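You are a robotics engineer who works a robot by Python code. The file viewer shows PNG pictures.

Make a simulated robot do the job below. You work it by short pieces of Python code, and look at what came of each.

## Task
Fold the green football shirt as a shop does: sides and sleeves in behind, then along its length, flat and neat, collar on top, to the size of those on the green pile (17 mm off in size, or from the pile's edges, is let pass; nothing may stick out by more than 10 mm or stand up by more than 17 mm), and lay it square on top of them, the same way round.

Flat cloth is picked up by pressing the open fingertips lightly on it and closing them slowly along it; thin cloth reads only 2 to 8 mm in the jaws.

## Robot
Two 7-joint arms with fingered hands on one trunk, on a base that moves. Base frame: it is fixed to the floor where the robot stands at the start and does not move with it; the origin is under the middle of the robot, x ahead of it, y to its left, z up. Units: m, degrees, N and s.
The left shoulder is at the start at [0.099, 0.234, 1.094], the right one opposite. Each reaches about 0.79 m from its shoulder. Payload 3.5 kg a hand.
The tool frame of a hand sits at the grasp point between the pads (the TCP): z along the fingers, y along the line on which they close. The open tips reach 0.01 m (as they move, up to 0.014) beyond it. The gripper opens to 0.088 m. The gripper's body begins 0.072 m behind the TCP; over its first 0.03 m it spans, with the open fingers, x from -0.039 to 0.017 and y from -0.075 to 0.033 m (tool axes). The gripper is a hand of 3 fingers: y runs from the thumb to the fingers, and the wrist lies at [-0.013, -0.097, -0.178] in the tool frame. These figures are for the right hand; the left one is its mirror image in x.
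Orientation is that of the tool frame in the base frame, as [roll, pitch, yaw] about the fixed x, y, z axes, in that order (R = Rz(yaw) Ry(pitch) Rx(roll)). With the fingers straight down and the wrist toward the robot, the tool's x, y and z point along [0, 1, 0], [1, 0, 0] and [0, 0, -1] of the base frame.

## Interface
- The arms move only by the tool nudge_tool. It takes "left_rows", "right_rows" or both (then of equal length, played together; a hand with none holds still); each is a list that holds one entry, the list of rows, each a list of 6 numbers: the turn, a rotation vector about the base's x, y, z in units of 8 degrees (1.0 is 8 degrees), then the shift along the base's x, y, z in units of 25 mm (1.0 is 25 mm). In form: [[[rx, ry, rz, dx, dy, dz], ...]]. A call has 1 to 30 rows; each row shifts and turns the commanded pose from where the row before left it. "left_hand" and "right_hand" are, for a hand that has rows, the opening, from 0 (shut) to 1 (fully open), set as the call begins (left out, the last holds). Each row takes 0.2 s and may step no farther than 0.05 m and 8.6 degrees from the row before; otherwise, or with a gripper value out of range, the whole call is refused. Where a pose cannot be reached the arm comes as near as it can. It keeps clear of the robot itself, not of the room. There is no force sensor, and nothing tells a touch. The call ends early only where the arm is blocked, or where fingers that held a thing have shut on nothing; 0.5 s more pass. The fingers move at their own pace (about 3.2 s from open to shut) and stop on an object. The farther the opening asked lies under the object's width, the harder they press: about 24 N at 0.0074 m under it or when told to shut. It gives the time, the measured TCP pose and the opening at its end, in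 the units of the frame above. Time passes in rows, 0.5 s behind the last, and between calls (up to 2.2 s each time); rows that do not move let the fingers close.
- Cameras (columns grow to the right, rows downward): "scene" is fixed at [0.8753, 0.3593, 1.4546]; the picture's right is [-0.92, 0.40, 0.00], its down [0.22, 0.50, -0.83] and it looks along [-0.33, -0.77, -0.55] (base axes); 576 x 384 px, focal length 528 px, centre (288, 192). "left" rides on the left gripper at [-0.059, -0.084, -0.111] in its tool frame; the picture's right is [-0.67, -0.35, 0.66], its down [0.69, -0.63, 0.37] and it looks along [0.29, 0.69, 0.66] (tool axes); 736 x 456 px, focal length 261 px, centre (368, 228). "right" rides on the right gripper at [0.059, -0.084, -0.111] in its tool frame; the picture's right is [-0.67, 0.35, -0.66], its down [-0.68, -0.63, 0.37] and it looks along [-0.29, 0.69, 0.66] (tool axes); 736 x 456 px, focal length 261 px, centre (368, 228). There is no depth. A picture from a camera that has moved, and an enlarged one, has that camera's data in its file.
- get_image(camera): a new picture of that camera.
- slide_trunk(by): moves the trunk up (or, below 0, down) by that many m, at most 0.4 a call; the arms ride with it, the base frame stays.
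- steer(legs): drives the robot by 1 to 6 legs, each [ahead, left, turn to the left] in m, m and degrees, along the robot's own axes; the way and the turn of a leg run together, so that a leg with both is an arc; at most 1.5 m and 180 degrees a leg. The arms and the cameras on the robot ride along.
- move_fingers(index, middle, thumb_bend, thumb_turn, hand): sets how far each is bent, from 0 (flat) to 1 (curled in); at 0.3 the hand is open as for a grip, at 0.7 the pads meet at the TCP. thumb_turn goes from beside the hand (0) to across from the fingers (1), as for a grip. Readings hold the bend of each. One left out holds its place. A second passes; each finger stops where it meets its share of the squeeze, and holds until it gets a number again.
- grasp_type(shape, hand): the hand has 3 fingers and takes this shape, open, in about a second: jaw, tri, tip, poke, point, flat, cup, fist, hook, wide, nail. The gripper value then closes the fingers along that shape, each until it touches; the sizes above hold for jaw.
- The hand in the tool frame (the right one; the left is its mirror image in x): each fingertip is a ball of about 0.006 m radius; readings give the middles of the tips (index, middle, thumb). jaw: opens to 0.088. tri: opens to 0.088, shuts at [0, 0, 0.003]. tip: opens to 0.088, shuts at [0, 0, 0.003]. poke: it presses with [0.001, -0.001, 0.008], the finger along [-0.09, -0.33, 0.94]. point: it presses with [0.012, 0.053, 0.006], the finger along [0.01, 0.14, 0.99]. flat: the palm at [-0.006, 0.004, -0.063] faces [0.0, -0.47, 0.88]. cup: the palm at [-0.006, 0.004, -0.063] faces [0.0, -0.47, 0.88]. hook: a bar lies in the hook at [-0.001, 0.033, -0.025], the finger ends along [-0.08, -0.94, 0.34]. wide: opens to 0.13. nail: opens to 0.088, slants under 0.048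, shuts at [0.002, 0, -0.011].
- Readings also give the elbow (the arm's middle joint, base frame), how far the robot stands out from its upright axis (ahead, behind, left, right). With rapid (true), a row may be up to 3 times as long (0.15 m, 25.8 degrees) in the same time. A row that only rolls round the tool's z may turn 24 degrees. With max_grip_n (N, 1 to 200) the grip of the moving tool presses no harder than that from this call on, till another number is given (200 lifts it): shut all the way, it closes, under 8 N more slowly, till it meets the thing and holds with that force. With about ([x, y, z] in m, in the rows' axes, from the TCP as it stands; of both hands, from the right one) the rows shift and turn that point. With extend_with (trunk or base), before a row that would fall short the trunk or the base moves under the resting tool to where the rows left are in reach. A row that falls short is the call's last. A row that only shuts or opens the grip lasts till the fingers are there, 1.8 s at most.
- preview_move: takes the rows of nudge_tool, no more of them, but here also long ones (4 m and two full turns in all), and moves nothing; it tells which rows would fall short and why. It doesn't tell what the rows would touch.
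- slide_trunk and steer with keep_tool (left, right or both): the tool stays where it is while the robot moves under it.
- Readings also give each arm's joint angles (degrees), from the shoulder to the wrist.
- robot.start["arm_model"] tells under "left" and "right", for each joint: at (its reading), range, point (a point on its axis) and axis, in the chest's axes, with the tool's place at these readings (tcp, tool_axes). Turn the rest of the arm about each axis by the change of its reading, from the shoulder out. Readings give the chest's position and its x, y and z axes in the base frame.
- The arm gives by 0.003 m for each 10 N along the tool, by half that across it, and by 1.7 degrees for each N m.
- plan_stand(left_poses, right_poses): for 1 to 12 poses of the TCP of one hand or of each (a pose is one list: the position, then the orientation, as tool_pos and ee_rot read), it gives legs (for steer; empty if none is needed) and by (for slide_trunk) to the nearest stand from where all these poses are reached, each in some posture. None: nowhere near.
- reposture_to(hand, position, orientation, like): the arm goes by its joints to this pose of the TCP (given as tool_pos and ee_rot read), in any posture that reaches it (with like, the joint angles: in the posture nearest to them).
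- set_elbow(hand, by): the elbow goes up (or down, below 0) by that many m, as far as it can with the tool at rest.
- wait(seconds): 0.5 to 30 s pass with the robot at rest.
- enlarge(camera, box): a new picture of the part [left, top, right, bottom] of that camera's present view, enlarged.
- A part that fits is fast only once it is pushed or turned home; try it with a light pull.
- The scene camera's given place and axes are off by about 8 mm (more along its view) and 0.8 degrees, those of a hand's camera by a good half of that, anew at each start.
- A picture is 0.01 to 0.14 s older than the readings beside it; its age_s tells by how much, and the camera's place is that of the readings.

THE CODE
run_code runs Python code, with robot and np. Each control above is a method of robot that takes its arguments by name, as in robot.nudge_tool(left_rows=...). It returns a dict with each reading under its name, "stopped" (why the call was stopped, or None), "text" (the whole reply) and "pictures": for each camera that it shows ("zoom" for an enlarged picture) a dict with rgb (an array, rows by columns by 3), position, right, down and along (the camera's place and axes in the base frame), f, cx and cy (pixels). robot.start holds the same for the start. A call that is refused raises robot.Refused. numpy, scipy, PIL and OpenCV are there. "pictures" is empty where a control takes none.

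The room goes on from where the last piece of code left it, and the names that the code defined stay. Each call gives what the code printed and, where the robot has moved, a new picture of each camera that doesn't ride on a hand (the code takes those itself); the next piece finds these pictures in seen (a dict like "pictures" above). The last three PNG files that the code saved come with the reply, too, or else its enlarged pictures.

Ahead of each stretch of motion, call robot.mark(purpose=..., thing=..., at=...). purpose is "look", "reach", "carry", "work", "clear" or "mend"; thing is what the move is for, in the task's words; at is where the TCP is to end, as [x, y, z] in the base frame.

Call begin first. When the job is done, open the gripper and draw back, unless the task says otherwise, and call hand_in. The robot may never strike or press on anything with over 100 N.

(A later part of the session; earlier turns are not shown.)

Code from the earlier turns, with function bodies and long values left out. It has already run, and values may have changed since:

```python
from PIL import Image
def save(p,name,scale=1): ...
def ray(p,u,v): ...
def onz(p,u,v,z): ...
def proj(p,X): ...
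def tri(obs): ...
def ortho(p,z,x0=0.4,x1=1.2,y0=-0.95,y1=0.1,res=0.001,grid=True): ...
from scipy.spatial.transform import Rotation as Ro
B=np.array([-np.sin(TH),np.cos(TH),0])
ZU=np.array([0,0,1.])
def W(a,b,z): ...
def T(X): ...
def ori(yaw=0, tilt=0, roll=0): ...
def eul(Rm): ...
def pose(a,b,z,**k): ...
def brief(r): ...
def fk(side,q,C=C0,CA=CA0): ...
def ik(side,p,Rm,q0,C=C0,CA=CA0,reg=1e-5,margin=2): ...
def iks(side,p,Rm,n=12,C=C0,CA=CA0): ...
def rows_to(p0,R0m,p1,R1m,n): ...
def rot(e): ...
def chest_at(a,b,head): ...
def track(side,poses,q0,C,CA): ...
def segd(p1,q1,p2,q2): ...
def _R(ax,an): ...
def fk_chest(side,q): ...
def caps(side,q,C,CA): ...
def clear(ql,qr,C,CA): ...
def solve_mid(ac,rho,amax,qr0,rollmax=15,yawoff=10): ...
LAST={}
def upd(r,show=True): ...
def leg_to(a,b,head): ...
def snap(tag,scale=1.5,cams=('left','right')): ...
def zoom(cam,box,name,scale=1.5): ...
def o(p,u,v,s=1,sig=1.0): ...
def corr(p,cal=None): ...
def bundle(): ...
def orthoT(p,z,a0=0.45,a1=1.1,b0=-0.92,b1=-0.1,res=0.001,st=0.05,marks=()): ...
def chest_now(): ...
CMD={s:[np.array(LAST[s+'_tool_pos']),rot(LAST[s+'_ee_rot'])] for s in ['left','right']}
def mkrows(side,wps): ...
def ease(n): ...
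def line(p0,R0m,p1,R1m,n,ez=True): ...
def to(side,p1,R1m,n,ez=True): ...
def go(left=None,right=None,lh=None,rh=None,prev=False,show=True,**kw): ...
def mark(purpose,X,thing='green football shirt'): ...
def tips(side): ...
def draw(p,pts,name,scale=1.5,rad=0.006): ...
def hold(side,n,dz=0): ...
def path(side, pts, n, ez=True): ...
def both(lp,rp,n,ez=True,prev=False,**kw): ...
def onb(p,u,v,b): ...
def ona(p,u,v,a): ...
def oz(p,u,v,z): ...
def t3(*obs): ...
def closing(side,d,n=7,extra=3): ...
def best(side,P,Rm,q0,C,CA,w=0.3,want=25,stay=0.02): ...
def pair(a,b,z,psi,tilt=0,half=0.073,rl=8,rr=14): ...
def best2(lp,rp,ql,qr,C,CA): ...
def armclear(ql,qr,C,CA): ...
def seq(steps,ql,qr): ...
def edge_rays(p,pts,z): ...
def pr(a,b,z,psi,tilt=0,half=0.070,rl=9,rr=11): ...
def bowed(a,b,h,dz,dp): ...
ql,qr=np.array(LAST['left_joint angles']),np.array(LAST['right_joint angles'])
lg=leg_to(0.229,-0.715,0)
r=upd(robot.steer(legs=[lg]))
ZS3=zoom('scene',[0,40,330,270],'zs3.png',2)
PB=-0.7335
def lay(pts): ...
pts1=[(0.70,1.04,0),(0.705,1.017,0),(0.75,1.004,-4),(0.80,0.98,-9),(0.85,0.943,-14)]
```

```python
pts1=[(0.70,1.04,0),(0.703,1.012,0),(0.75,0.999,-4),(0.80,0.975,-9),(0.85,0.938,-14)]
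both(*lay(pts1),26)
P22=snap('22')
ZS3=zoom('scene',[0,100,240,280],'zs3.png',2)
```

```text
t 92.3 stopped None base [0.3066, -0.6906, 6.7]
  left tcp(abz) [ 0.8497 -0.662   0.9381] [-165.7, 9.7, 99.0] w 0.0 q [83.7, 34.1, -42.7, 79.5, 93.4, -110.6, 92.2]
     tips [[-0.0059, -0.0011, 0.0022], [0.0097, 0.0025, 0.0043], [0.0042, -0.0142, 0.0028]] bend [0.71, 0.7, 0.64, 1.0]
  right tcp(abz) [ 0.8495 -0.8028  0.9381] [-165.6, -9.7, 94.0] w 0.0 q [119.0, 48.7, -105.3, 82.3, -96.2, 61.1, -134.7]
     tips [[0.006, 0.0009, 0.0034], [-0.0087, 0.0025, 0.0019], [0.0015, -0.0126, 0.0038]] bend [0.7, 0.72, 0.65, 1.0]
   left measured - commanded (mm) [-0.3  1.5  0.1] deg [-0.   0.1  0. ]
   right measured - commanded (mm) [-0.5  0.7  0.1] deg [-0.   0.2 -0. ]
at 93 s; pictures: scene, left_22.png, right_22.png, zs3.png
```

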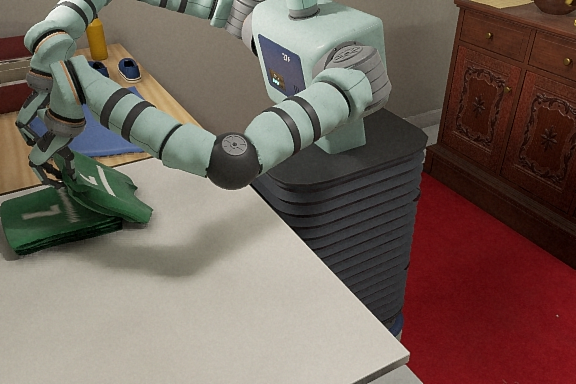

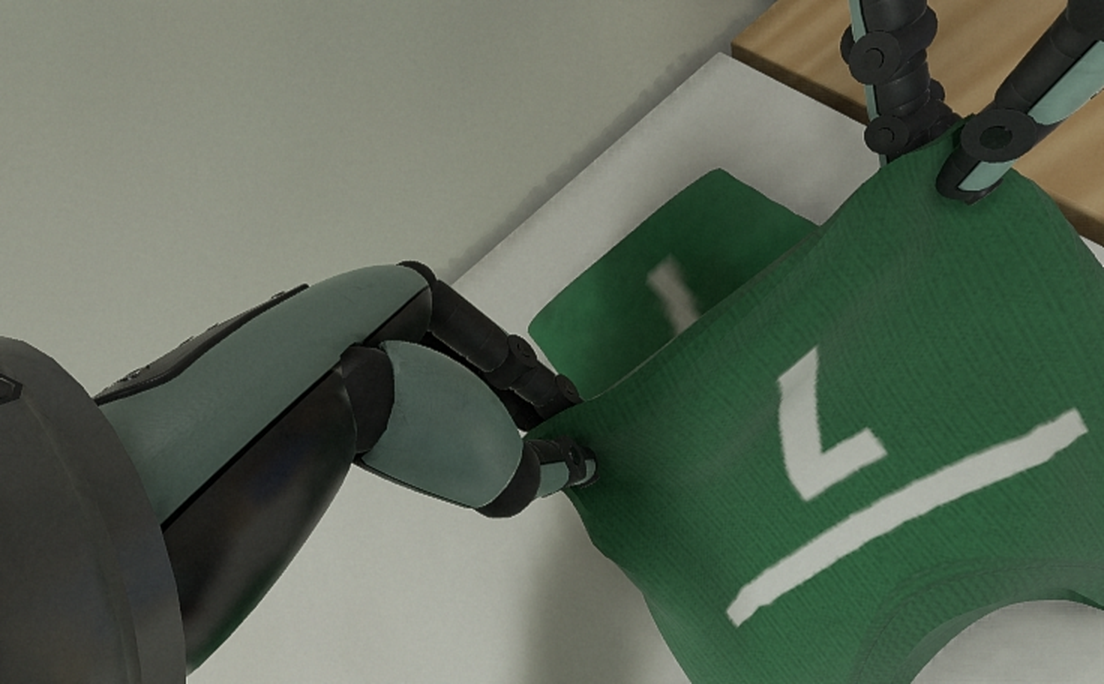

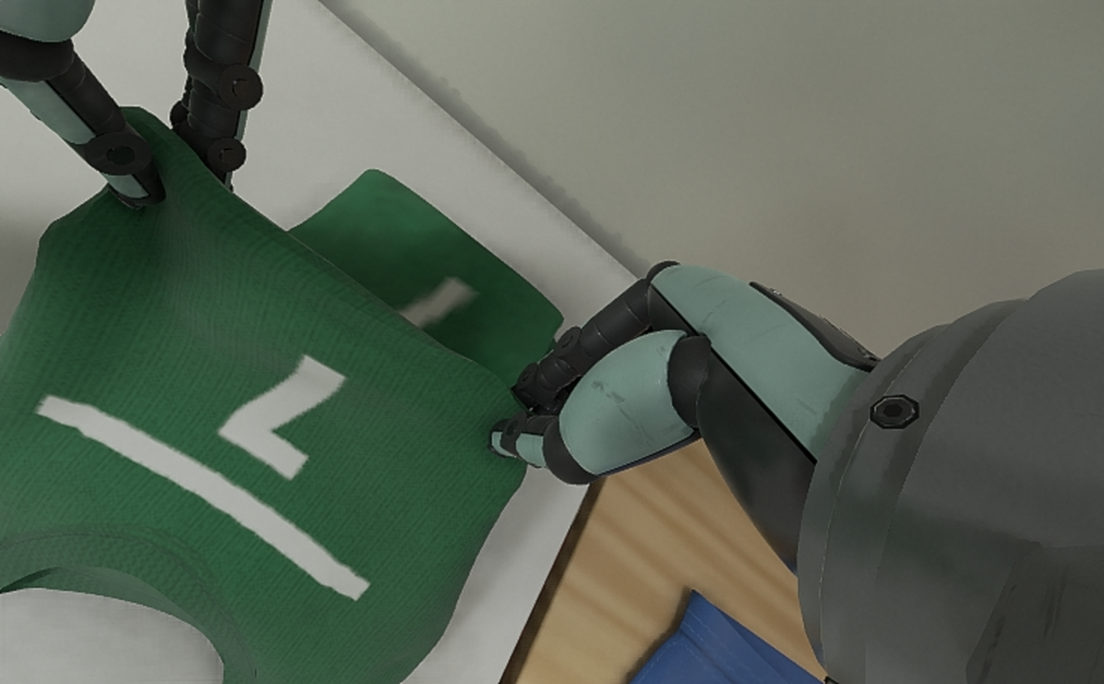

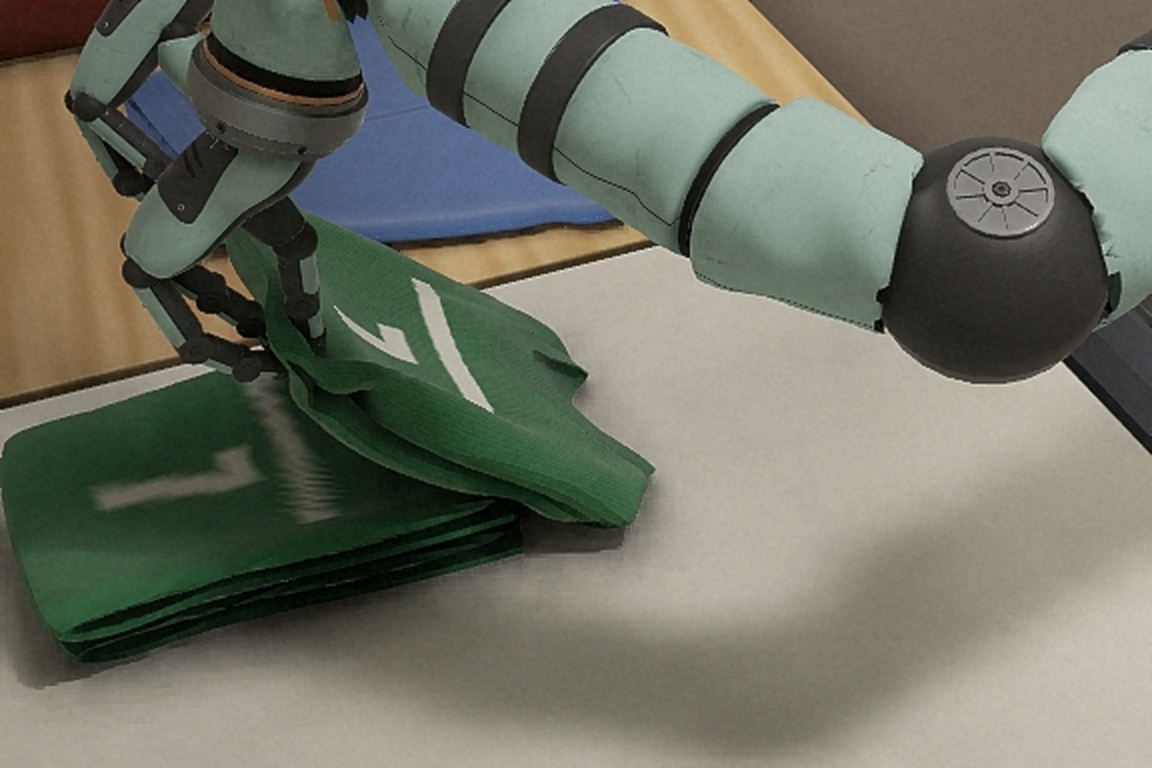

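```python
L22,R22=P22['left'],P22['right']
print('bar left low',t3((L22,726/1.5,610/1.5),(R22,49/1.5,395/1.5)),'bar left up',t3((L22,737/1.5,628/1.5),(R22,36/1.5,412/1.5),(ZS3,494/2,413/2)))
print('bar right up',t3((L22,1089/1.5,431/1.5),(R22,358/1.5,601/1.5),(ZS3,432/2,284/2)))
print('7 top',t3((L22,807/1.5,502/1.5),(R22,218/1.5,432/1.5)))
for z in [0.82,0.835,0.85]:
    print(z,'right edge',edge_rays(R22,[(398,682),(445,630),(470,560)],z),'left edge',edge_rays(L22,[(690,682),(640,590)],z),'collar R',np.round(oz(ZS3,588/2,373/2,z),4),'collar L',np.round(oz(ZS3,655/2,470/2,z),4),'shoulder L',np.round(oz(ZS3,630/2,524/2,z),4))
print('pile farL',t3((L22,528/1.5,329/1.5),(R22,371/1.5,170/1.5)),'farR',t3((L22,720/1.5,169/1.5),(R22,563/1.5,322/1.5)))
k=dict(a0=0.64,a1=1.0,b0=-0.87,b1=-0.60,res=0.0005,st=0.02)
Image.fromarray(np.hstack([orthoT(L22,0.833,**k),orthoT(R22,0.833,**k)])).save('o22.png')
```

```text
bar left low (array([ 0.7711, -0.6627,  0.8782]), [[1.2, 2.2], [2.6, -1.5]]) bar left up (array([ 0.7643, -0.6611,  0.8707]), [[0.2, 0.5], [3.5, -2.0], [1.3, -0.5]])
bar right up (array([ 0.7622, -0.7972,  0.869 ]), [[-0.4, 1.5], [0.4, 0.7], [-0.7, 0.0]])
7 top (array([ 0.7877, -0.7119,  0.8822]), [[0.3, 0.4], [0.4, -0.3]])
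0.82 right edge [array([ 0.7343, -0.8448,  0.82  ]), array([ 0.7625, -0.8535,  0.82  ]), array([ 0.7971, -0.8461,  0.82  ])] left edge [array([ 0.7462, -0.6166,  0.82  ]), array([ 0.7895, -0.6171,  0.82  ])] collar R [ 0.7014 -0.7549  0.82  ] collar L [ 0.6986 -0.6534  0.82  ] shoulder L [ 0.7226 -0.6165  0.82  ]
0.835 right edge [array([ 0.7379, -0.8402,  0.835 ]), array([ 0.7645, -0.8483,  0.835 ]), array([ 0.797 , -0.8414,  0.835 ])] left edge [array([ 0.7495, -0.6216,  0.835 ]), array([ 0.7902, -0.6221,  0.835 ])] collar R [ 0.7063 -0.7307  0.835 ] collar L [ 0.7036 -0.6317  0.835 ] shoulder L [ 0.7269 -0.5956  0.835 ]
0.85 right edge [array([ 0.7416, -0.8355,  0.85  ]), array([ 0.7664, -0.8432,  0.85  ]), array([ 0.797 , -0.8367,  0.85  ])] left edge [array([ 0.7529, -0.6266,  0.85  ]), array([ 0.791 , -0.6271,  0.85  ])] collar R [ 0.7111 -0.7066  0.85  ] collar L [ 0.7086 -0.6099  0.85  ] shoulder L [ 0.7313 -0.5748  0.85  ]
pile farL (array([ 0.9556, -0.6462,  0.8422]), [[0.7, 0.7], [0.6, -0.9]]) farR (array([ 0.9626, -0.8124,  0.8352]), [[0.8, 0.9], [0.6, -0.9]])
at 93 s; pictures: o22.png
```

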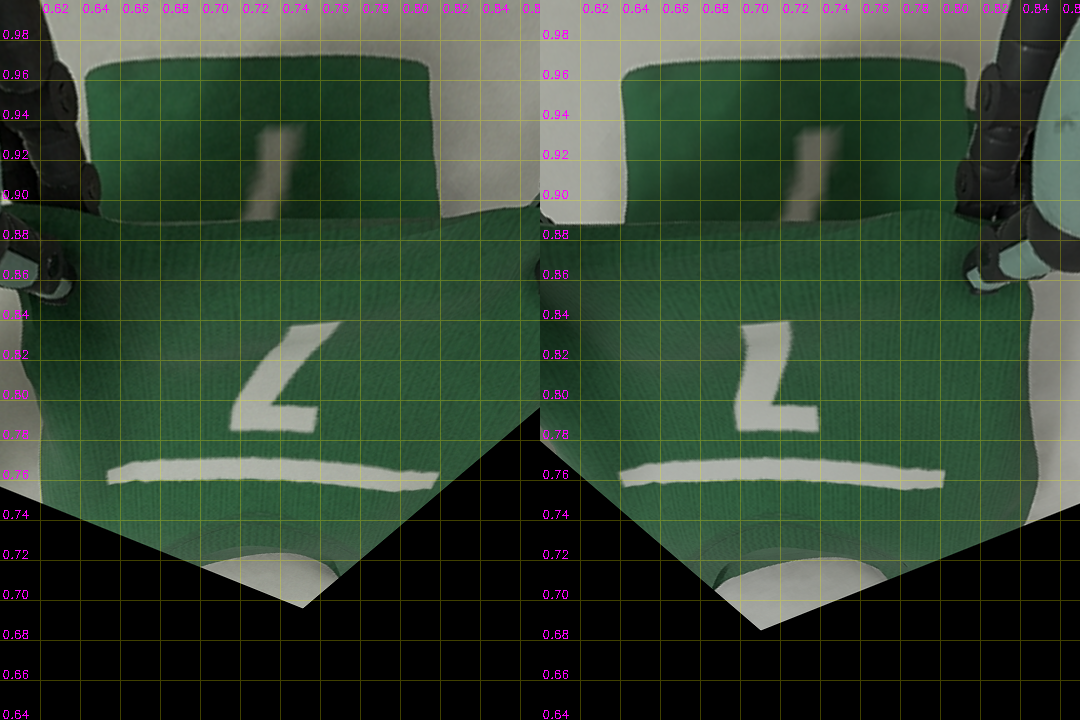

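```python
for s in ['left','right']: CMD[s][0]=CMD[s][0]+0.001*B
pts2=[(0.89,0.905,-14),(0.925,0.882,-14),(0.952,0.868,-14)]
both(*lay(pts2),14)
P23=snap('23')
ZS3=zoom('scene',[0,130,180,270],'zs3.png',2)
```

```text
t 96.4 stopped None base [0.3066, -0.6906, 6.7]
  left tcp(abz) [ 0.9525 -0.6638  0.8678] [-165.7, 9.7, 99.0] w 0.0 q [94.3, 14.8, -41.6, 23.5, 78.6, -81.3, 51.5]
     tips [[-0.0051, -0.0007, 0.0027], [0.0097, 0.0025, 0.0043], [0.0042, -0.0142, 0.0028]] bend [0.71, 0.7, 0.64, 1.0]
  right tcp(abz) [ 0.9518 -0.8036  0.8683] [-165.7, -9.7, 94.0] w 0.0 q [104.4, 25.5, -99.7, 32.5, -86.4, 64.2, -166.2]
     tips [[0.006, 0.0009, 0.0034], [-0.0087, 0.0025, 0.0019], [0.0015, -0.0126, 0.0038]] bend [0.7, 0.72, 0.65, 1.0]
   left measured - commanded (mm) [ 0.5 -0.3 -0.2] deg [-0.   0.1  0. ]
   right measured - commanded (mm) [-0.2 -0.1  0.3] deg [-0.   0.1 -0. ]
at 96 s; pictures: scene, left_23.png, right_23.png, zs3.png
```

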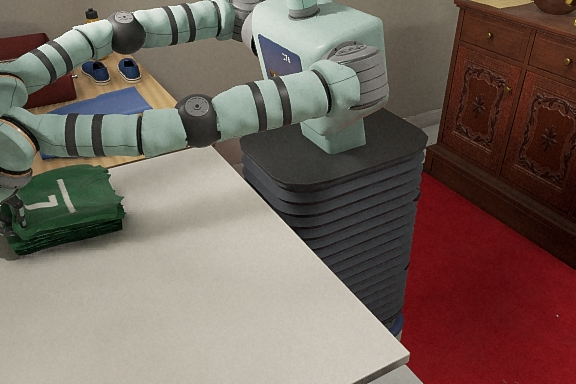

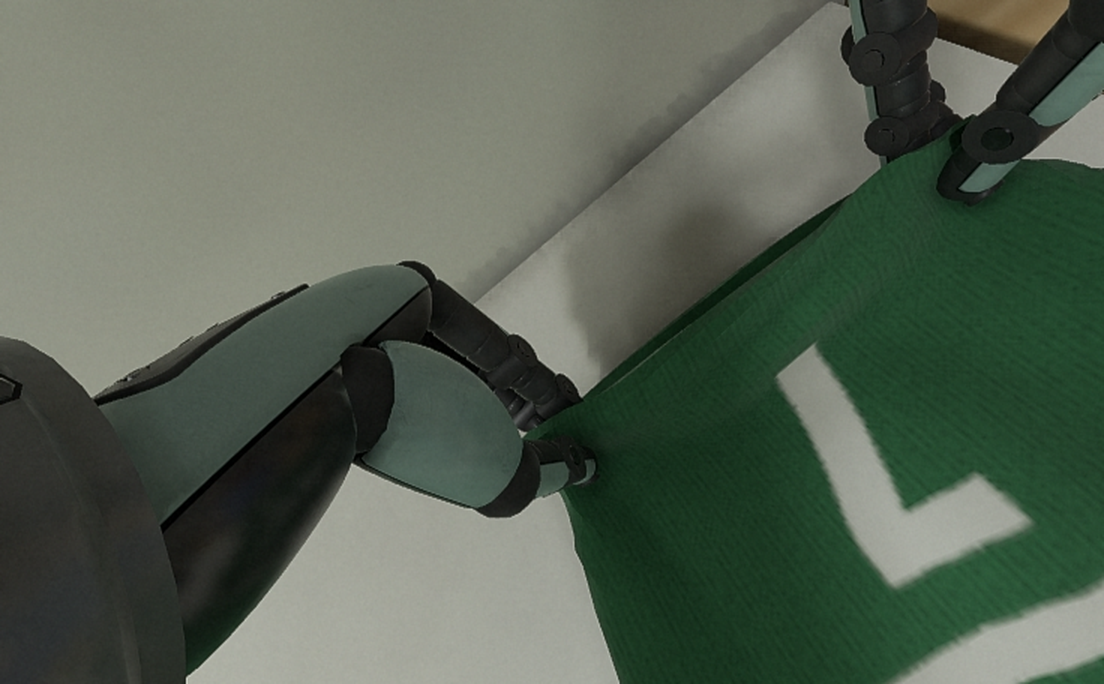

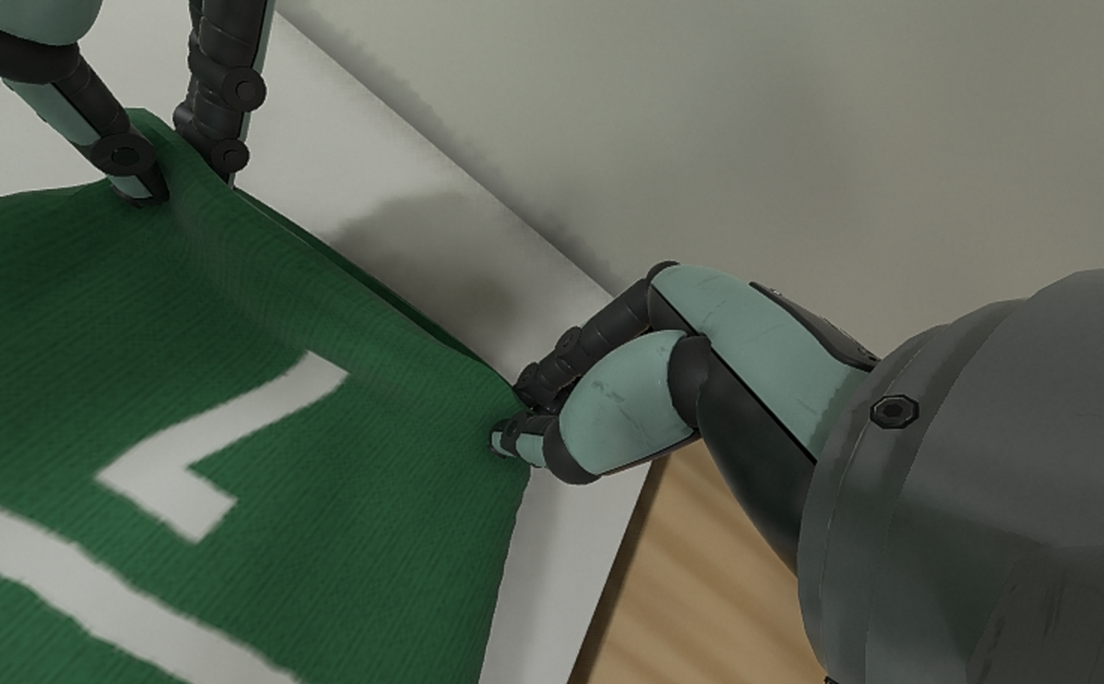

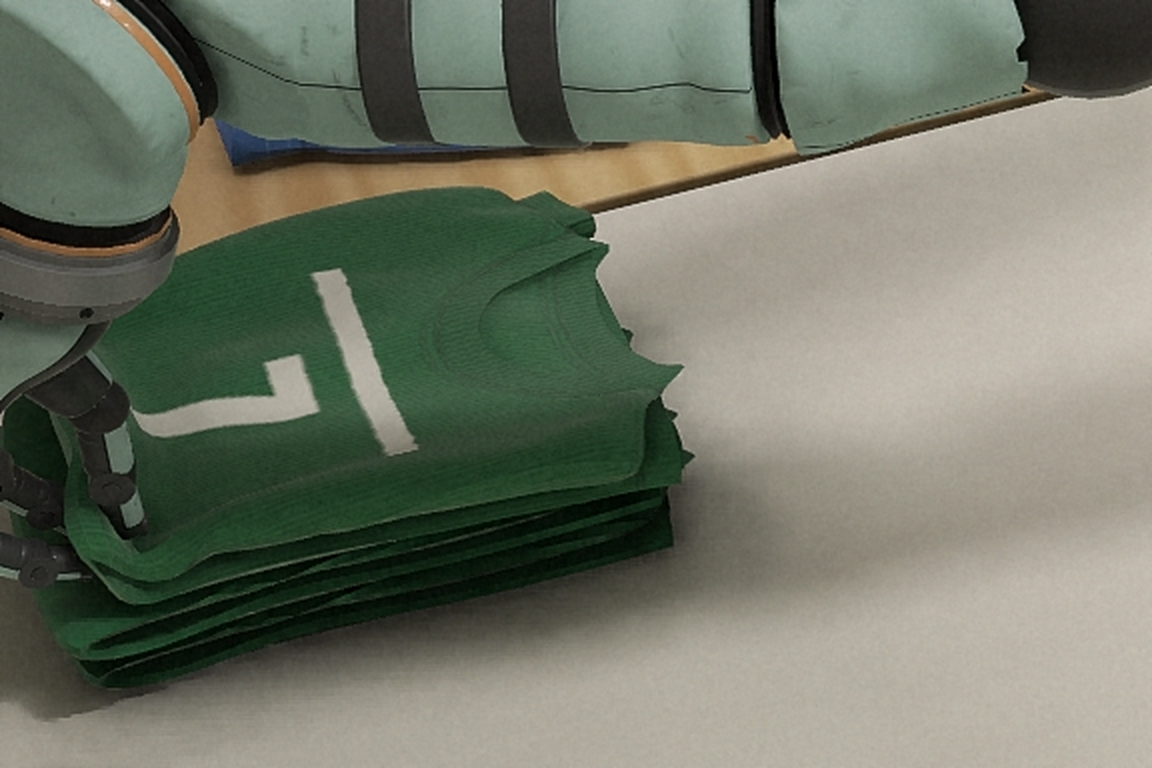

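```python
L23,R23=P23['left'],P23['right']; ZS23=ZS3
print('pile low hem corner',oz(ZS3,673/2,546/2,0.8004),'low collar',oz(ZS3,695/2,457/2,0.8075),'top collar',oz(ZS3,678/2,413/2,0.8286))
print('7 top',t3((L23,897/1.5,589/1.5),(R23,93/1.5,477/1.5),(ZS3,319/2,411/2)),t3((L23,1034/1.5,522/1.5),(R23,196/1.5,544/1.5),(ZS3,300/2,355/2)))
print('7 foot',t3((L23,815/1.5,343/1.5),(R23,349/1.5,373/1.5)))
for z in [0.85,0.86,0.87]:
    print(z,'R edge',edge_rays(R23,[(480,682),(497,590),(520,505)],z),'L edge',edge_rays(L23,[(619,682),(590,590),(568,510)],z))
    print('   bar L',np.round(oz(ZS3,417/2,450/2,z),4),'bar R',np.round(oz(ZS3,342/2,268/2,z),4),'collarL',np.round(oz(ZS3,683/2,365/2,z),4),'collarR',np.round(oz(ZS3,609/2,245/2,z),4))
for z in [0.835,0.845,0.855]:
    print(z,'shoulder L',np.round(oz(ZS3,637/2,478/2,z),4),'hem L',np.round(oz(ZS3,682/2,482/2,z),4),'hem R',np.round(oz(ZS3,594/2,222/2,z),4),np.round(oz(ZS3,547/2,193/2,z),4),'top R sil',np.round(oz(ZS3,470/2,186/2,z+0.015),4),np.round(oz(ZS3,300/2,214/2,z+0.015),4))
ZSa=zoom('scene',[48,150,144,240],'zsa.png',2)
```

```text
pile low hem corner [ 0.7675 -0.6463  0.8004] low collar [ 0.7467 -0.6879  0.8075] top collar [ 0.7496 -0.6882  0.8286]
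7 top (array([ 0.8683, -0.7121,  0.8556]), [[-1.0, 2.4], [2.4, 0.7], [-0.6, -0.3]]) (array([ 0.8682, -0.7443,  0.8612]), [[-0.3, 3.3], [2.4, 0.0], [-0.7, -0.3]])
7 foot (array([ 0.9268, -0.742 ,  0.8622]), [[0.7, 0.7], [0.6, -0.6]])
0.85 R edge [array([ 0.8706, -0.8408,  0.85  ]), array([ 0.8958, -0.8311,  0.85  ]), array([ 0.9246, -0.8232,  0.85  ])] L edge [array([ 0.8798, -0.6307,  0.85  ]), array([ 0.905 , -0.6356,  0.85  ]), array([ 0.9306, -0.642 ,  0.85  ])]
   bar L [ 0.8419 -0.678   0.85  ] bar R [ 0.8418 -0.8196  0.85  ] collarL [ 0.7448 -0.6859  0.85  ] collarR [ 0.7467 -0.7858  0.85  ]
0.86 R edge [array([ 0.8724, -0.8361,  0.86  ]), array([ 0.896, -0.827,  0.86 ]), array([ 0.923 , -0.8196,  0.86  ])] L edge [array([ 0.8814, -0.6354,  0.86  ]), array([ 0.905 , -0.6401,  0.86  ]), array([ 0.9288, -0.6459,  0.86  ])]
   bar L [ 0.843  -0.6624  0.86  ] bar R [ 0.8429 -0.8016  0.86  ] collarL [ 0.7475 -0.6702  0.86  ] collarR [ 0.7494 -0.7684  0.86  ]
0.87 R edge [array([ 0.8742, -0.8314,  0.87  ]), array([ 0.8962, -0.8229,  0.87  ]), array([ 0.9214, -0.8161,  0.87  ])] L edge [array([ 0.8831, -0.6402,  0.87  ]), array([ 0.9049, -0.6445,  0.87  ]), array([ 0.9271, -0.6499,  0.87  ])]
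   bar L [ 0.844  -0.6468  0.87  ] bar R [ 0.844  -0.7836  0.87  ] collarL [ 0.7502 -0.6544  0.87  ] collarR [ 0.752 -0.751  0.87 ]
0.835 shoulder L [ 0.7752 -0.6446  0.835 ] hem L [ 0.7618 -0.6342  0.835 ] hem R [ 0.7434 -0.8334  0.835 ] [ 0.7545 -0.8669  0.835 ] top R sil [ 0.7843 -0.8606  0.85  ] [ 0.8487 -0.871   0.85  ]
0.845 shoulder L [ 0.7774 -0.6299  0.845 ] hem L [ 0.7642 -0.6197  0.845 ] hem R [ 0.7461 -0.8156  0.845 ] [ 0.757  -0.8485  0.845 ] top R sil [ 0.7863 -0.8419  0.86  ] [ 0.8496 -0.8522  0.86  ]
0.855 shoulder L [ 0.7795 -0.6152  0.855 ] hem L [ 0.7666 -0.6052  0.855 ] hem R [ 0.7487 -0.7978  0.855 ] [ 0.7595 -0.8302  0.855 ] top R sil [ 0.7883 -0.8232  0.87  ] [ 0.8506 -0.8333  0.87  ]
at 96 s; pictures: zsa.png
```

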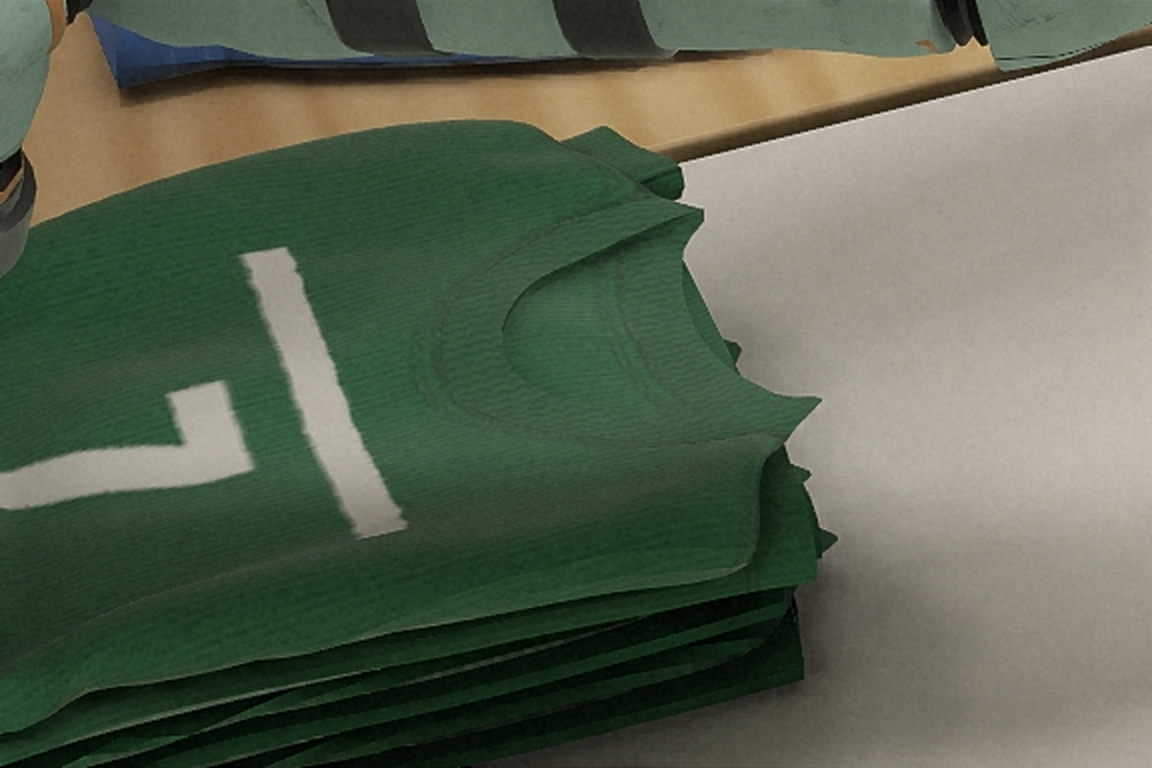

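```python
fdir=np.array([0,0.883,0.469]); TIPF=np.array([0,0.090,-0.016])
def flatpose(side,a,btip,z,tilt=28,dyaw=0):
    Rm=ori(yaw=(-90 if side=='left' else 90)+dyaw,tilt=tilt); return W(a,btip,z)-Rm@TIPF,Rm
def P6_(p,Rm): return [float(v) for v in list(p)+list(eul(Rm))]
lps=[flatpose('left',0.945,-0.62,0.85),flatpose('left',0.95,-0.712,0.85),flatpose('left',0.72,-0.712,1.07)]
rps=[flatpose('right',0.945,-0.847,0.85),flatpose('right',0.95,-0.755,0.85),flatpose('right',0.72,-0.755,1.07)]
print(ori(yaw=-90,tilt=28)@fdir,[T(p) for p,_ in lps])
r=robot.plan_stand(left_poses=[P6_(*p) for p in lps],right_poses=[P6_(*p) for p in rps]); print(r['text'])
for s,ps_ in [('left',lps),('right',rps)]:
    for p,Rm in ps_[:2]:
        r=robot.preview_move(**{s+'_rows':[rows_to(CMD[s][0],CMD[s][1],p,Rm,1)]}); print(r['text'])
for dz,dp in [(-0.1,12),(-0.15,22)]:
    Cc,Ca=bowed(0.2264,-0.721,0,dz,dp); print(dz,dp,'shoulder',T(fk('left',ql,Cc,Ca)[2][1]))
    for s,ps_ in [('left',lps),('right',rps)]:
        q=np.array([100,30,-50,50,90,-60,0.])
        for p,Rm in ps_:
            q,e=best(s,p,Rm,q,Cc,Ca); print('  ',s,round(e,4),np.round(q),np.round(T(fk(s,q,Cc,Ca)[2][3]),2))
```

```text
[ 0.1132 -0.9934  0.0004] [array([ 0.945 , -0.548 ,  0.7936]), array([ 0.95  , -0.64  ,  0.7936]), array([ 0.72  , -0.64  ,  1.0136])]
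legs: None
by: None
left hand would fall short: row 1 (row 1: the arm is stretched; short by 0.054 m and 37.0 degrees; the last pose is in reach with the trunk moved by -0.1 m; with extend_with the robot looks for a place from which the rows are in reach)
left fingertips at the last pose, as now bent (base frame): [[0.995, -0.438, 0.791], [1.011, -0.441, 0.792], [1.003, -0.426, 0.785]]
left hand would fall short: row 1 (row 1: the arm is stretched; short by 0.033 m and 40.0 degrees; the last pose is in reach with the trunk moved by -0.1 m; with extend_with the robot looks for a place from which the rows are in reach)
left fingertips at the last pose, as now bent (base frame): [[1.011, -0.529, 0.791], [1.026, -0.532, 0.792], [1.018, -0.517, 0.785]]
right hand would fall short: row 1 (row 1: joint 7 at its end (1 is at the shoulder); short by 0.121 m and 86.0 degrees; the last pose is in reach with the trunk moved by -0.15 m; with extend_with the robot looks for a place from which the rows are in reach)
right fingertips at the last pose, as now bent (base frame): [[1.036, -0.805, 0.791], [1.05, -0.803, 0.793], [1.041, -0.816, 0.785]]
right hand would fall short: row 1 (row 1: joint 7 at its end (1 is at the shoulder); short by 0.069 m and 85.0 degrees; the last pose is in reach with the trunk moved by -0.1 m; with extend_with the robot looks for a place from which the rows are in reach)
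right fingertips at the last pose, as now bent (base frame): [[1.031, -0.713, 0.791], [1.044, -0.711, 0.793], [1.036, -0.724, 0.785]]
-0.1 12 shoulder [ 0.3667 -0.4862  0.9692]
   left 0.01 [  99.   34.  -18.   11.  140. -115.  -57.] [ 0.66 -0.43  0.94]
   left 0.0067 [ 102.   26.  -25.   12.  140. -103.  -58.] [ 0.67 -0.48  0.94]
   left 0.0 [  83.   48.   -6.  105.  140. -101.   14.] [ 0.62 -0.34  0.9 ]
   right 0.0137 [  98.   37.  -17.   11.  141. -117.  -56.] [ 0.66 -1.02  0.94]
   right 0.0076 [ 101.   29.  -23.   12.  140. -107.  -58.] [ 0.67 -0.98  0.94]
   right 0.0 [  81.   47.    0.  105.  144. -109.   17.] [ 0.62 -1.1   0.88]
-0.15 22 shoulder [ 0.3974 -0.4862  0.8919]
   left 0.0 [ 101.   41.   -6.   41.  139. -122.  -30.] [ 0.68 -0.4   0.83]
   left 0.0 [ 102.   33.   -9.   45.  130. -110.  -31.] [ 0.69 -0.44  0.83]
   left 0.0 [ 104.   48.   -1.  104.  145. -111.   30.] [ 0.67 -0.37  0.86]
   right 0.0 [ 102.   42.   -2.   36.  139. -128.  -30.] [ 0.68 -1.05  0.84]
   right 0.0 [ 102.   34.   -4.   44.  130. -116.  -30.] [ 0.69 -1.01  0.82]
   right 0.0 [ 102.   51.    1.  103.  150. -113.   29.] [ 0.67 -1.09  0.86]
at 96 s; pictures: scene
```

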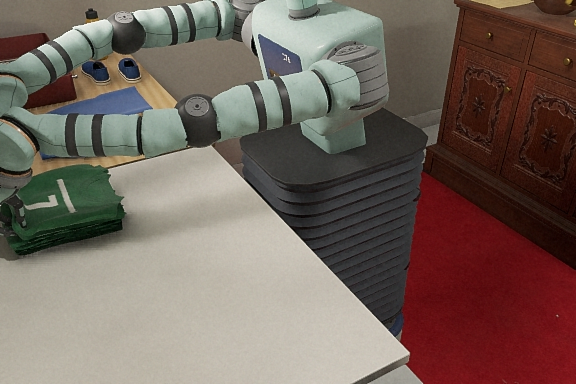

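```python
for tl in [28,18]:
    for nm,(a,db,z) in [('out',(0.94,0.105,0.852)),('in',(0.95,0.022,0.852)),('hang',(0.72,0.022,1.07))]:
        lp_=flatpose('left',a,PB+db,z,tl); rp_=flatpose('right',a,PB-db,z,tl)
        r=robot.plan_stand(left_poses=[P6_(*lp_)],right_poses=[P6_(*rp_)]); print(tl,nm,r['text'].replace('\n',' '))
ps=[pr(0.962,PB,0.876,90,-7,rl=10,rr=10),pr(0.962,PB,0.905,90,0,half=0.075,rl=8,rr=8),pr(0.93,PB,0.96,90,5,half=0.10,rl=0,rr=0)]
r=both([p[0] for p in ps],[p[1] for p in ps],16,prev=True)
```

```text
28 out legs: None by: None
28 in legs: [[0.075, 0.15, 0.0]] by: -0.1
28 hang legs: [] by: 0.0
18 out legs: [[0.15, 0.075, 0.0], [0.0, 0.0, 15.0]] by: 0.0
18 in legs: [[0.15, 0.15, 0.0]] by: 0.0
18 hang legs: [] by: 0.0
every row is in reach
left fingertips at the last pose, as now bent (base frame): [[0.995, -0.529, 0.957], [0.997, -0.514, 0.957], [0.981, -0.521, 0.956]]
right fingertips at the last pose, as now bent (base frame): [[1.018, -0.717, 0.957], [1.021, -0.731, 0.958], [1.005, -0.722, 0.956]]
at 96 s; pictures: scene
```

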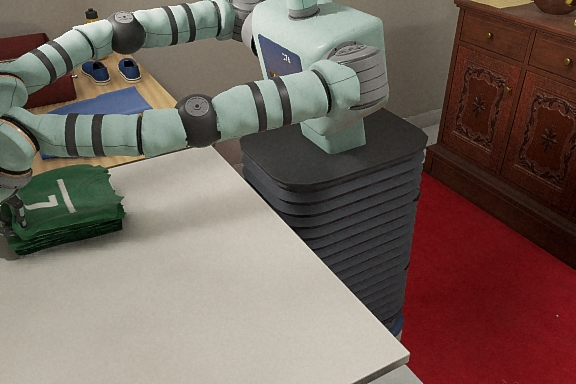

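```python
mark('clear',W(0.93,PB-0.1,0.96))
both([ps[0][0]],[ps[0][1]],5,ez=False,lh=0.36,rh=0.36,show=False)
both([p[0] for p in ps[1:]],[p[1] for p in ps[1:]],10,lh=0.6,rh=0.6)
P24=snap('24')
ZS3=zoom('scene',[0,150,144,260],'zs3.png',2)
```

```text
t 101.7 stopped None base [0.3066, -0.6906, 6.7]
  left tcp(abz) [ 0.9289 -0.6338  0.9605] [174.9, 0.3, 96.6] w 0.0525 q [86.6, 33.2, -45.3, 73.0, 69.5, -96.8, 77.9]
     tips [[-0.0052, 0.0325, 0.0027], [0.0085, 0.0319, 0.0024], [0.0004, -0.0327, 0.0028]] bend [0.46, 0.46, 0.46, 1.0]
  right tcp(abz) [ 0.9295 -0.8342  0.9592] [175.2, -0.1, 96.4] w 0.0515 q [122.1, 44.6, -112.7, 75.4, -112.0, 52.6, -126.9]
     tips [[0.0052, 0.0322, 0.003], [-0.009, 0.0333, 0.003], [-0.0001, -0.0329, 0.0024]] bend [0.46, 0.46, 0.48, 1.0]
   left measured - commanded (mm) [-1.1 -0.3  0.5] deg [-0.3 -0.1  0.1]
   right measured - commanded (mm) [-0.5 -0.7 -0.8] deg [ 0.1  0.2 -0.1]
at 102 s; pictures: scene, left_24.png, right_24.png, zs3.png
```

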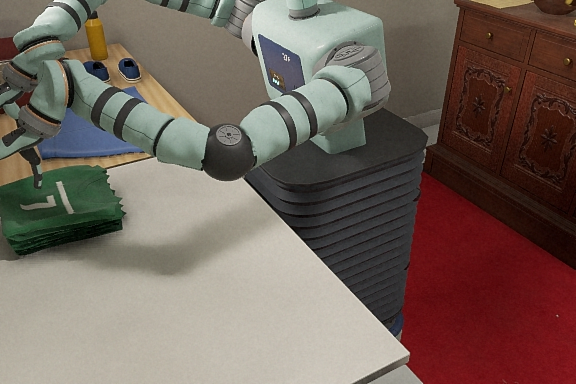

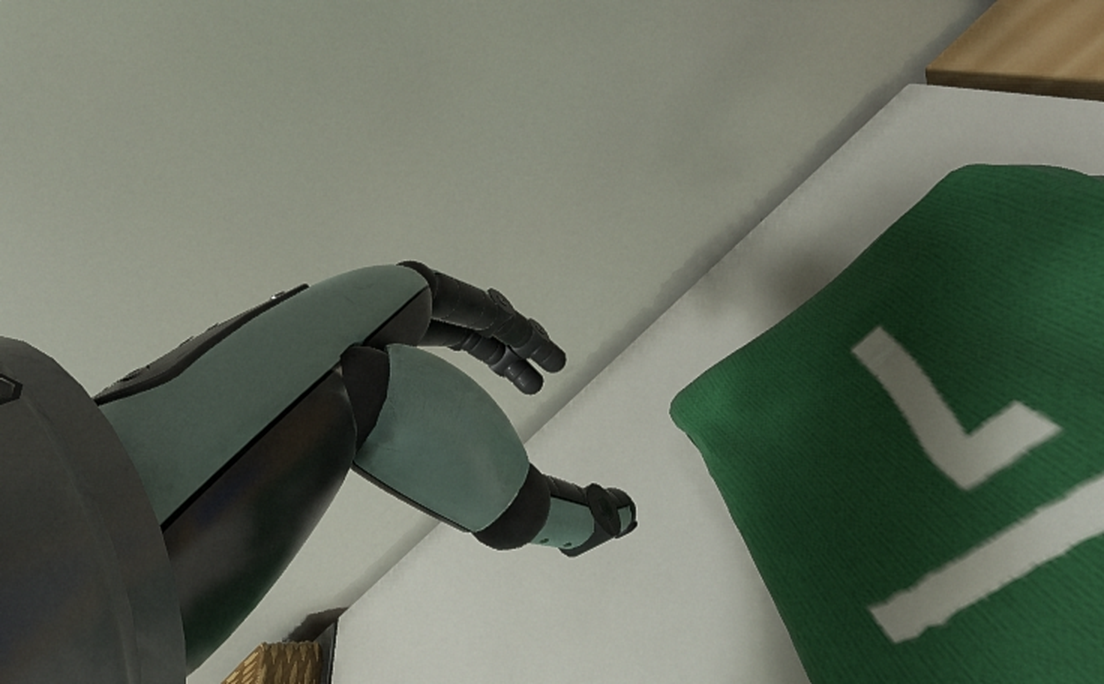

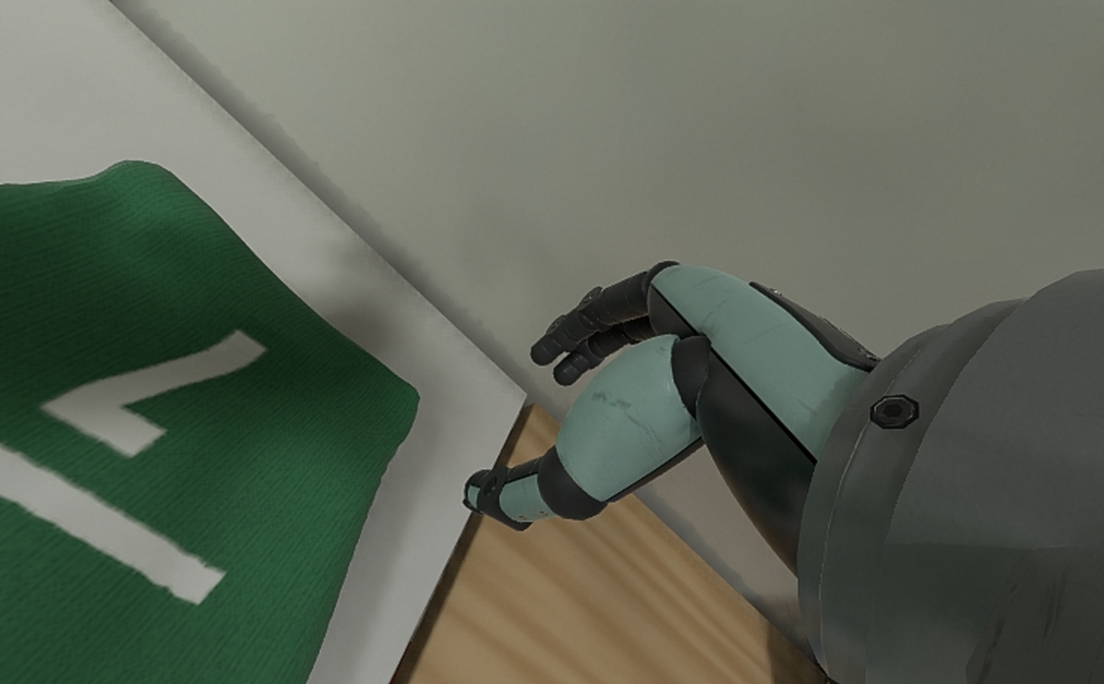

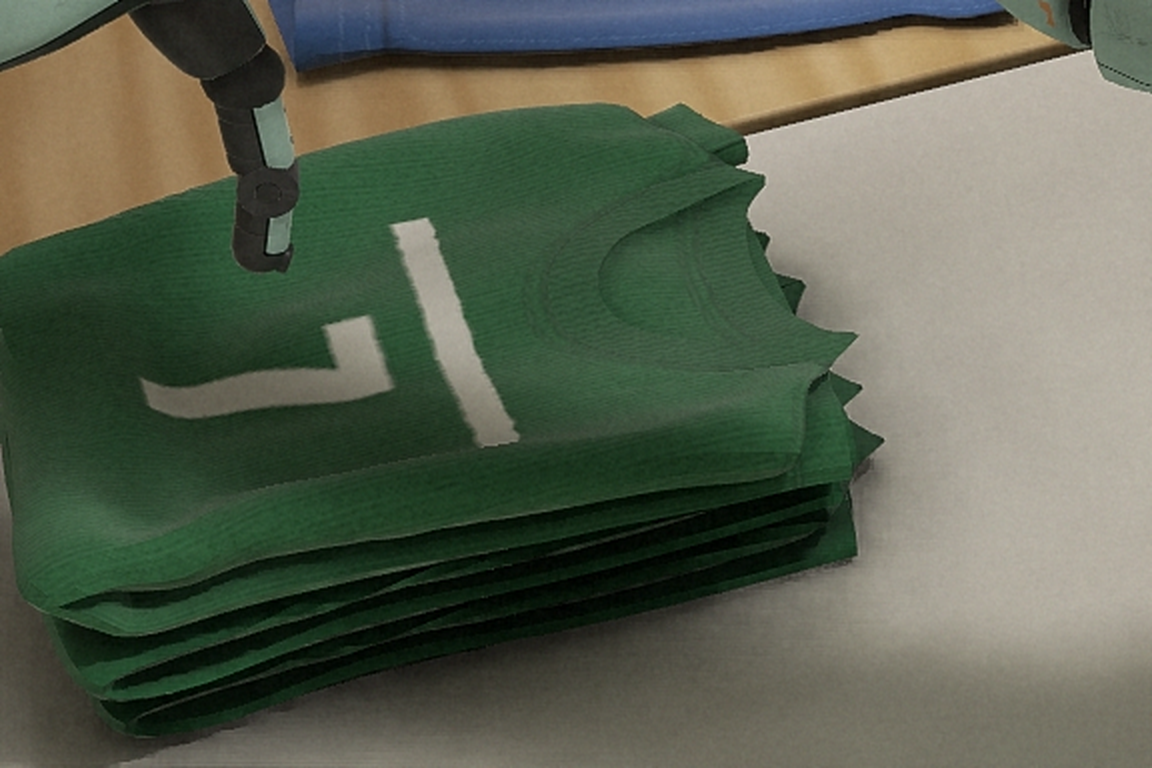

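```python
L24,R24=P24['left'],P24['right']; ZS24=ZS3
print('bar L',t3((L24,896/1.5,642/1.5),(ZS3,521/2,440/2)),t3((L24,868/1.5,611/1.5),(ZS3,480/2,446/2)))
print('bar R',t3((R24,198/1.5,604/1.5),(ZS3,428/2,217/2)),t3((R24,225/1.5,573/1.5),(ZS3,389/2,225/2)))
print('7top',t3((L24,967/1.5,490/1.5),(R24,42/1.5,408/1.5),(ZS3,393/2,388/2)),'7foot',t3((L24,880/1.5,325/1.5),(R24,266/1.5,349/1.5),(ZS3,140/2,378/2)))
print('corner L',t3((L24,670/1.5,412/1.5),(ZS3,50/2,610/2)),'corner R',t3((L24,968/1.5,166/1.5),(R24,418/1.5,392/1.5)))
k=dict(a0=0.72,a1=1.0,b0=-0.87,b1=-0.60,res=0.0005,st=0.02)
Image.fromarray(np.hstack([orthoT(L24,0.852,**k),orthoT(R24,0.852,**k),orthoT(ZS3,0.852,**k)])).save('o24.png')
ZSa=zoom('scene',[0,205,72,253],'zsa.png',2)
```

```text
bar L (array([ 0.847 , -0.6604,  0.86  ]), [[1.7, 2.3], [-1.8, 0.4]]) (array([ 0.8569, -0.66  ,  0.8619]), [[0.7, 1.0], [-0.9, 0.2]])
bar R (array([ 0.8465, -0.7955,  0.8588]), [[-0.2, 0.2], [-0.2, 0.0]]) (array([ 0.8573, -0.7955,  0.8593]), [[0.3, -0.3], [0.3, -0.0]])
7top (array([ 0.8719, -0.7123,  0.8548]), [[1.3, 1.3], [1.1, -0.6], [-0.6, 0.0]]) 7foot (array([ 0.9328, -0.7414,  0.8618]), [[0.5, 1.6], [1.1, -0.2], [-0.7, -0.5]])
corner L (array([ 0.9674, -0.643 ,  0.86  ]), [[0.7, 1.3], [-2.6, -0.6]]) corner R (array([ 0.9561, -0.8073,  0.8781]), [[-0.6, -0.4], [-0.4, 0.4]])
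at 102 s; pictures: o24.png, zsa.png
```

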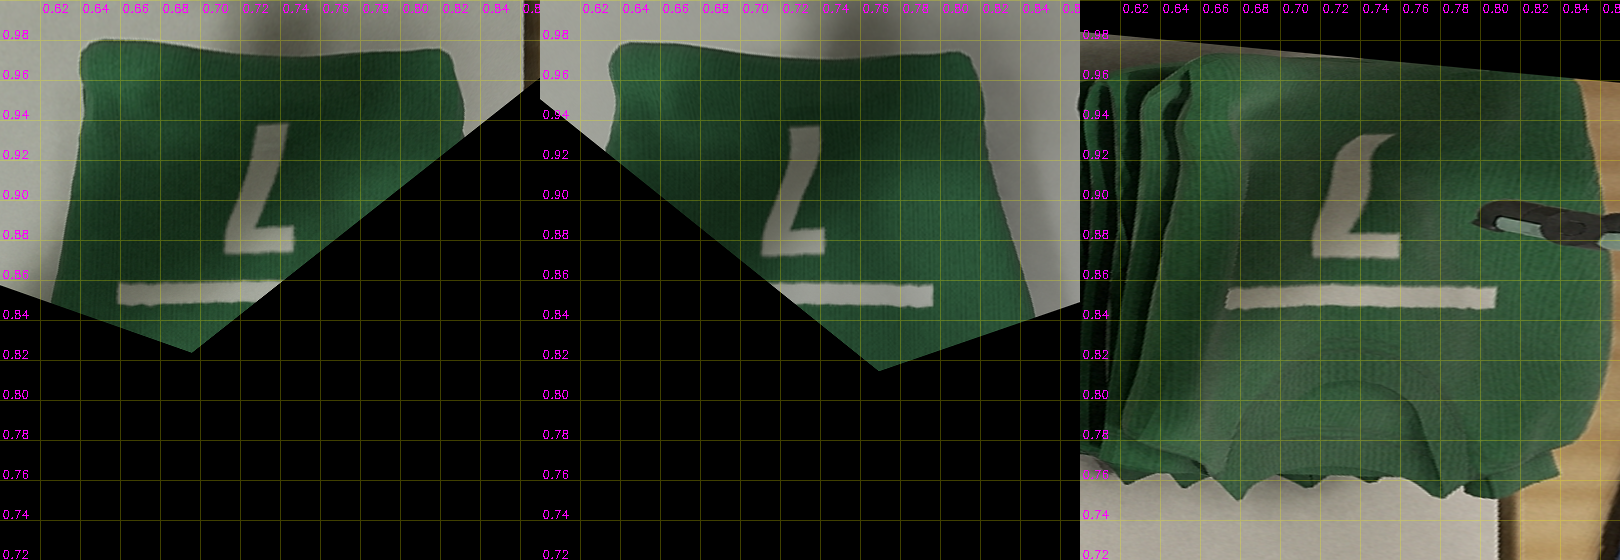

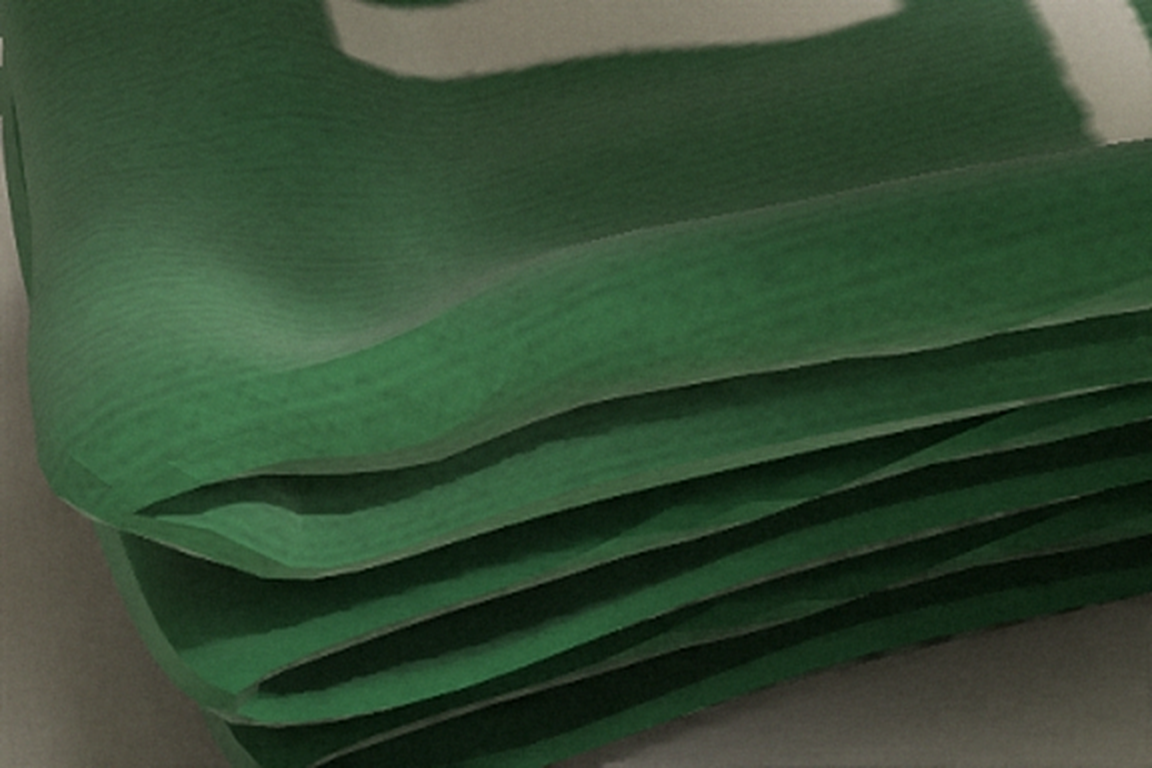

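```python
mark('mend',W(0.94,PB-0.15,0.85))
r=upd(robot.slide_trunk(by=-0.11,keep_tool='both'))
print(r['text'])
C,CA=chest_now(); print('chest',T(C),'pitch',np.degrees(np.arcsin(-CA[2,0])),'shoulder',T(fk('left',LAST['left_joint angles'],C,CA)[2][1]))
```

```text
t 104.1 stopped None base [0.3065, -0.6906, 6.7]
  left tcp(abz) [ 0.9283 -0.6334  0.9619] [174.9, 0.3, 96.5] w 0.0528 q [108.0, 40.7, -38.8, 82.1, 90.1, -123.0, 91.5]
     tips [[-0.0052, 0.0325, 0.0027], [0.0085, 0.0319, 0.0024], [0.0004, -0.0327, 0.0028]] bend [0.46, 0.46, 0.46, 1.0]
  right tcp(abz) [ 0.9286 -0.834   0.9609] [175.1, -0.1, 96.4] w 0.0515 q [149.7, 55.9, -111.8, 84.8, -107.0, 68.5, -137.6]
     tips [[0.0052, 0.0322, 0.003], [-0.009, 0.0333, 0.003], [-0.0001, -0.0329, 0.0024]] bend [0.46, 0.46, 0.48, 1.0]
time: 104.1
left_tool_pos: [0.994, -0.5242, 0.9619]
left_ee_rot: [174.9, 0.3, 96.5]
left_gripper_width: 0.0528
left_shape: jaw
left_bend: [0.46, 0.46, 0.46, 1.0]
left_fingertips: [[-0.0052, 0.0325, 0.0027], [0.0085, 0.0319, 0.0024], [0.0004, -0.0327, 0.0028]]
left_joint angles: [108.0, 40.7, -38.8, 82.1, 90.1, -123.0, 91.5]
left_elbow: [0.722, -0.34, 0.973]
right_tool_pos: [1.017, -0.7235, 0.9609]
right_ee_rot: [175.1, -0.1, 96.4]
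right_gripper_width: 0.0515
right_shape: jaw
right_bend: [0.46, 0.46, 0.48, 1.0]
right_fingertips: [[0.0052, 0.0322, 0.003], [-0.009, 0.0333, 0.003], [-0.0001, -0.0329, 0.0024]]
right_joint angles: [149.7, 55.9, -111.8, 84.8, -107.0, 68.5, -137.6]
right_elbow: [0.721, -0.971, 1.144]
trunk travel left (down, up): [-0.055, 0.399]
robot x, y, heading: [0.3065, -0.6906, 6.7]
stands out: [0.76, 0.25, 0.38, 0.4]
chest position: [0.4028, -0.6777, 0.9584]
chest axes: [[0.9079, 0.103, -0.4064], [-0.1127, 0.9936, 0.0001], [0.4038, 0.0457, 0.9137]]
chest [ 0.3235 -0.7189  0.9584] pitch 23.978888137755778 shoulder [ 0.3853 -0.4854  0.9556]
at 104 s; pictures: scene
```

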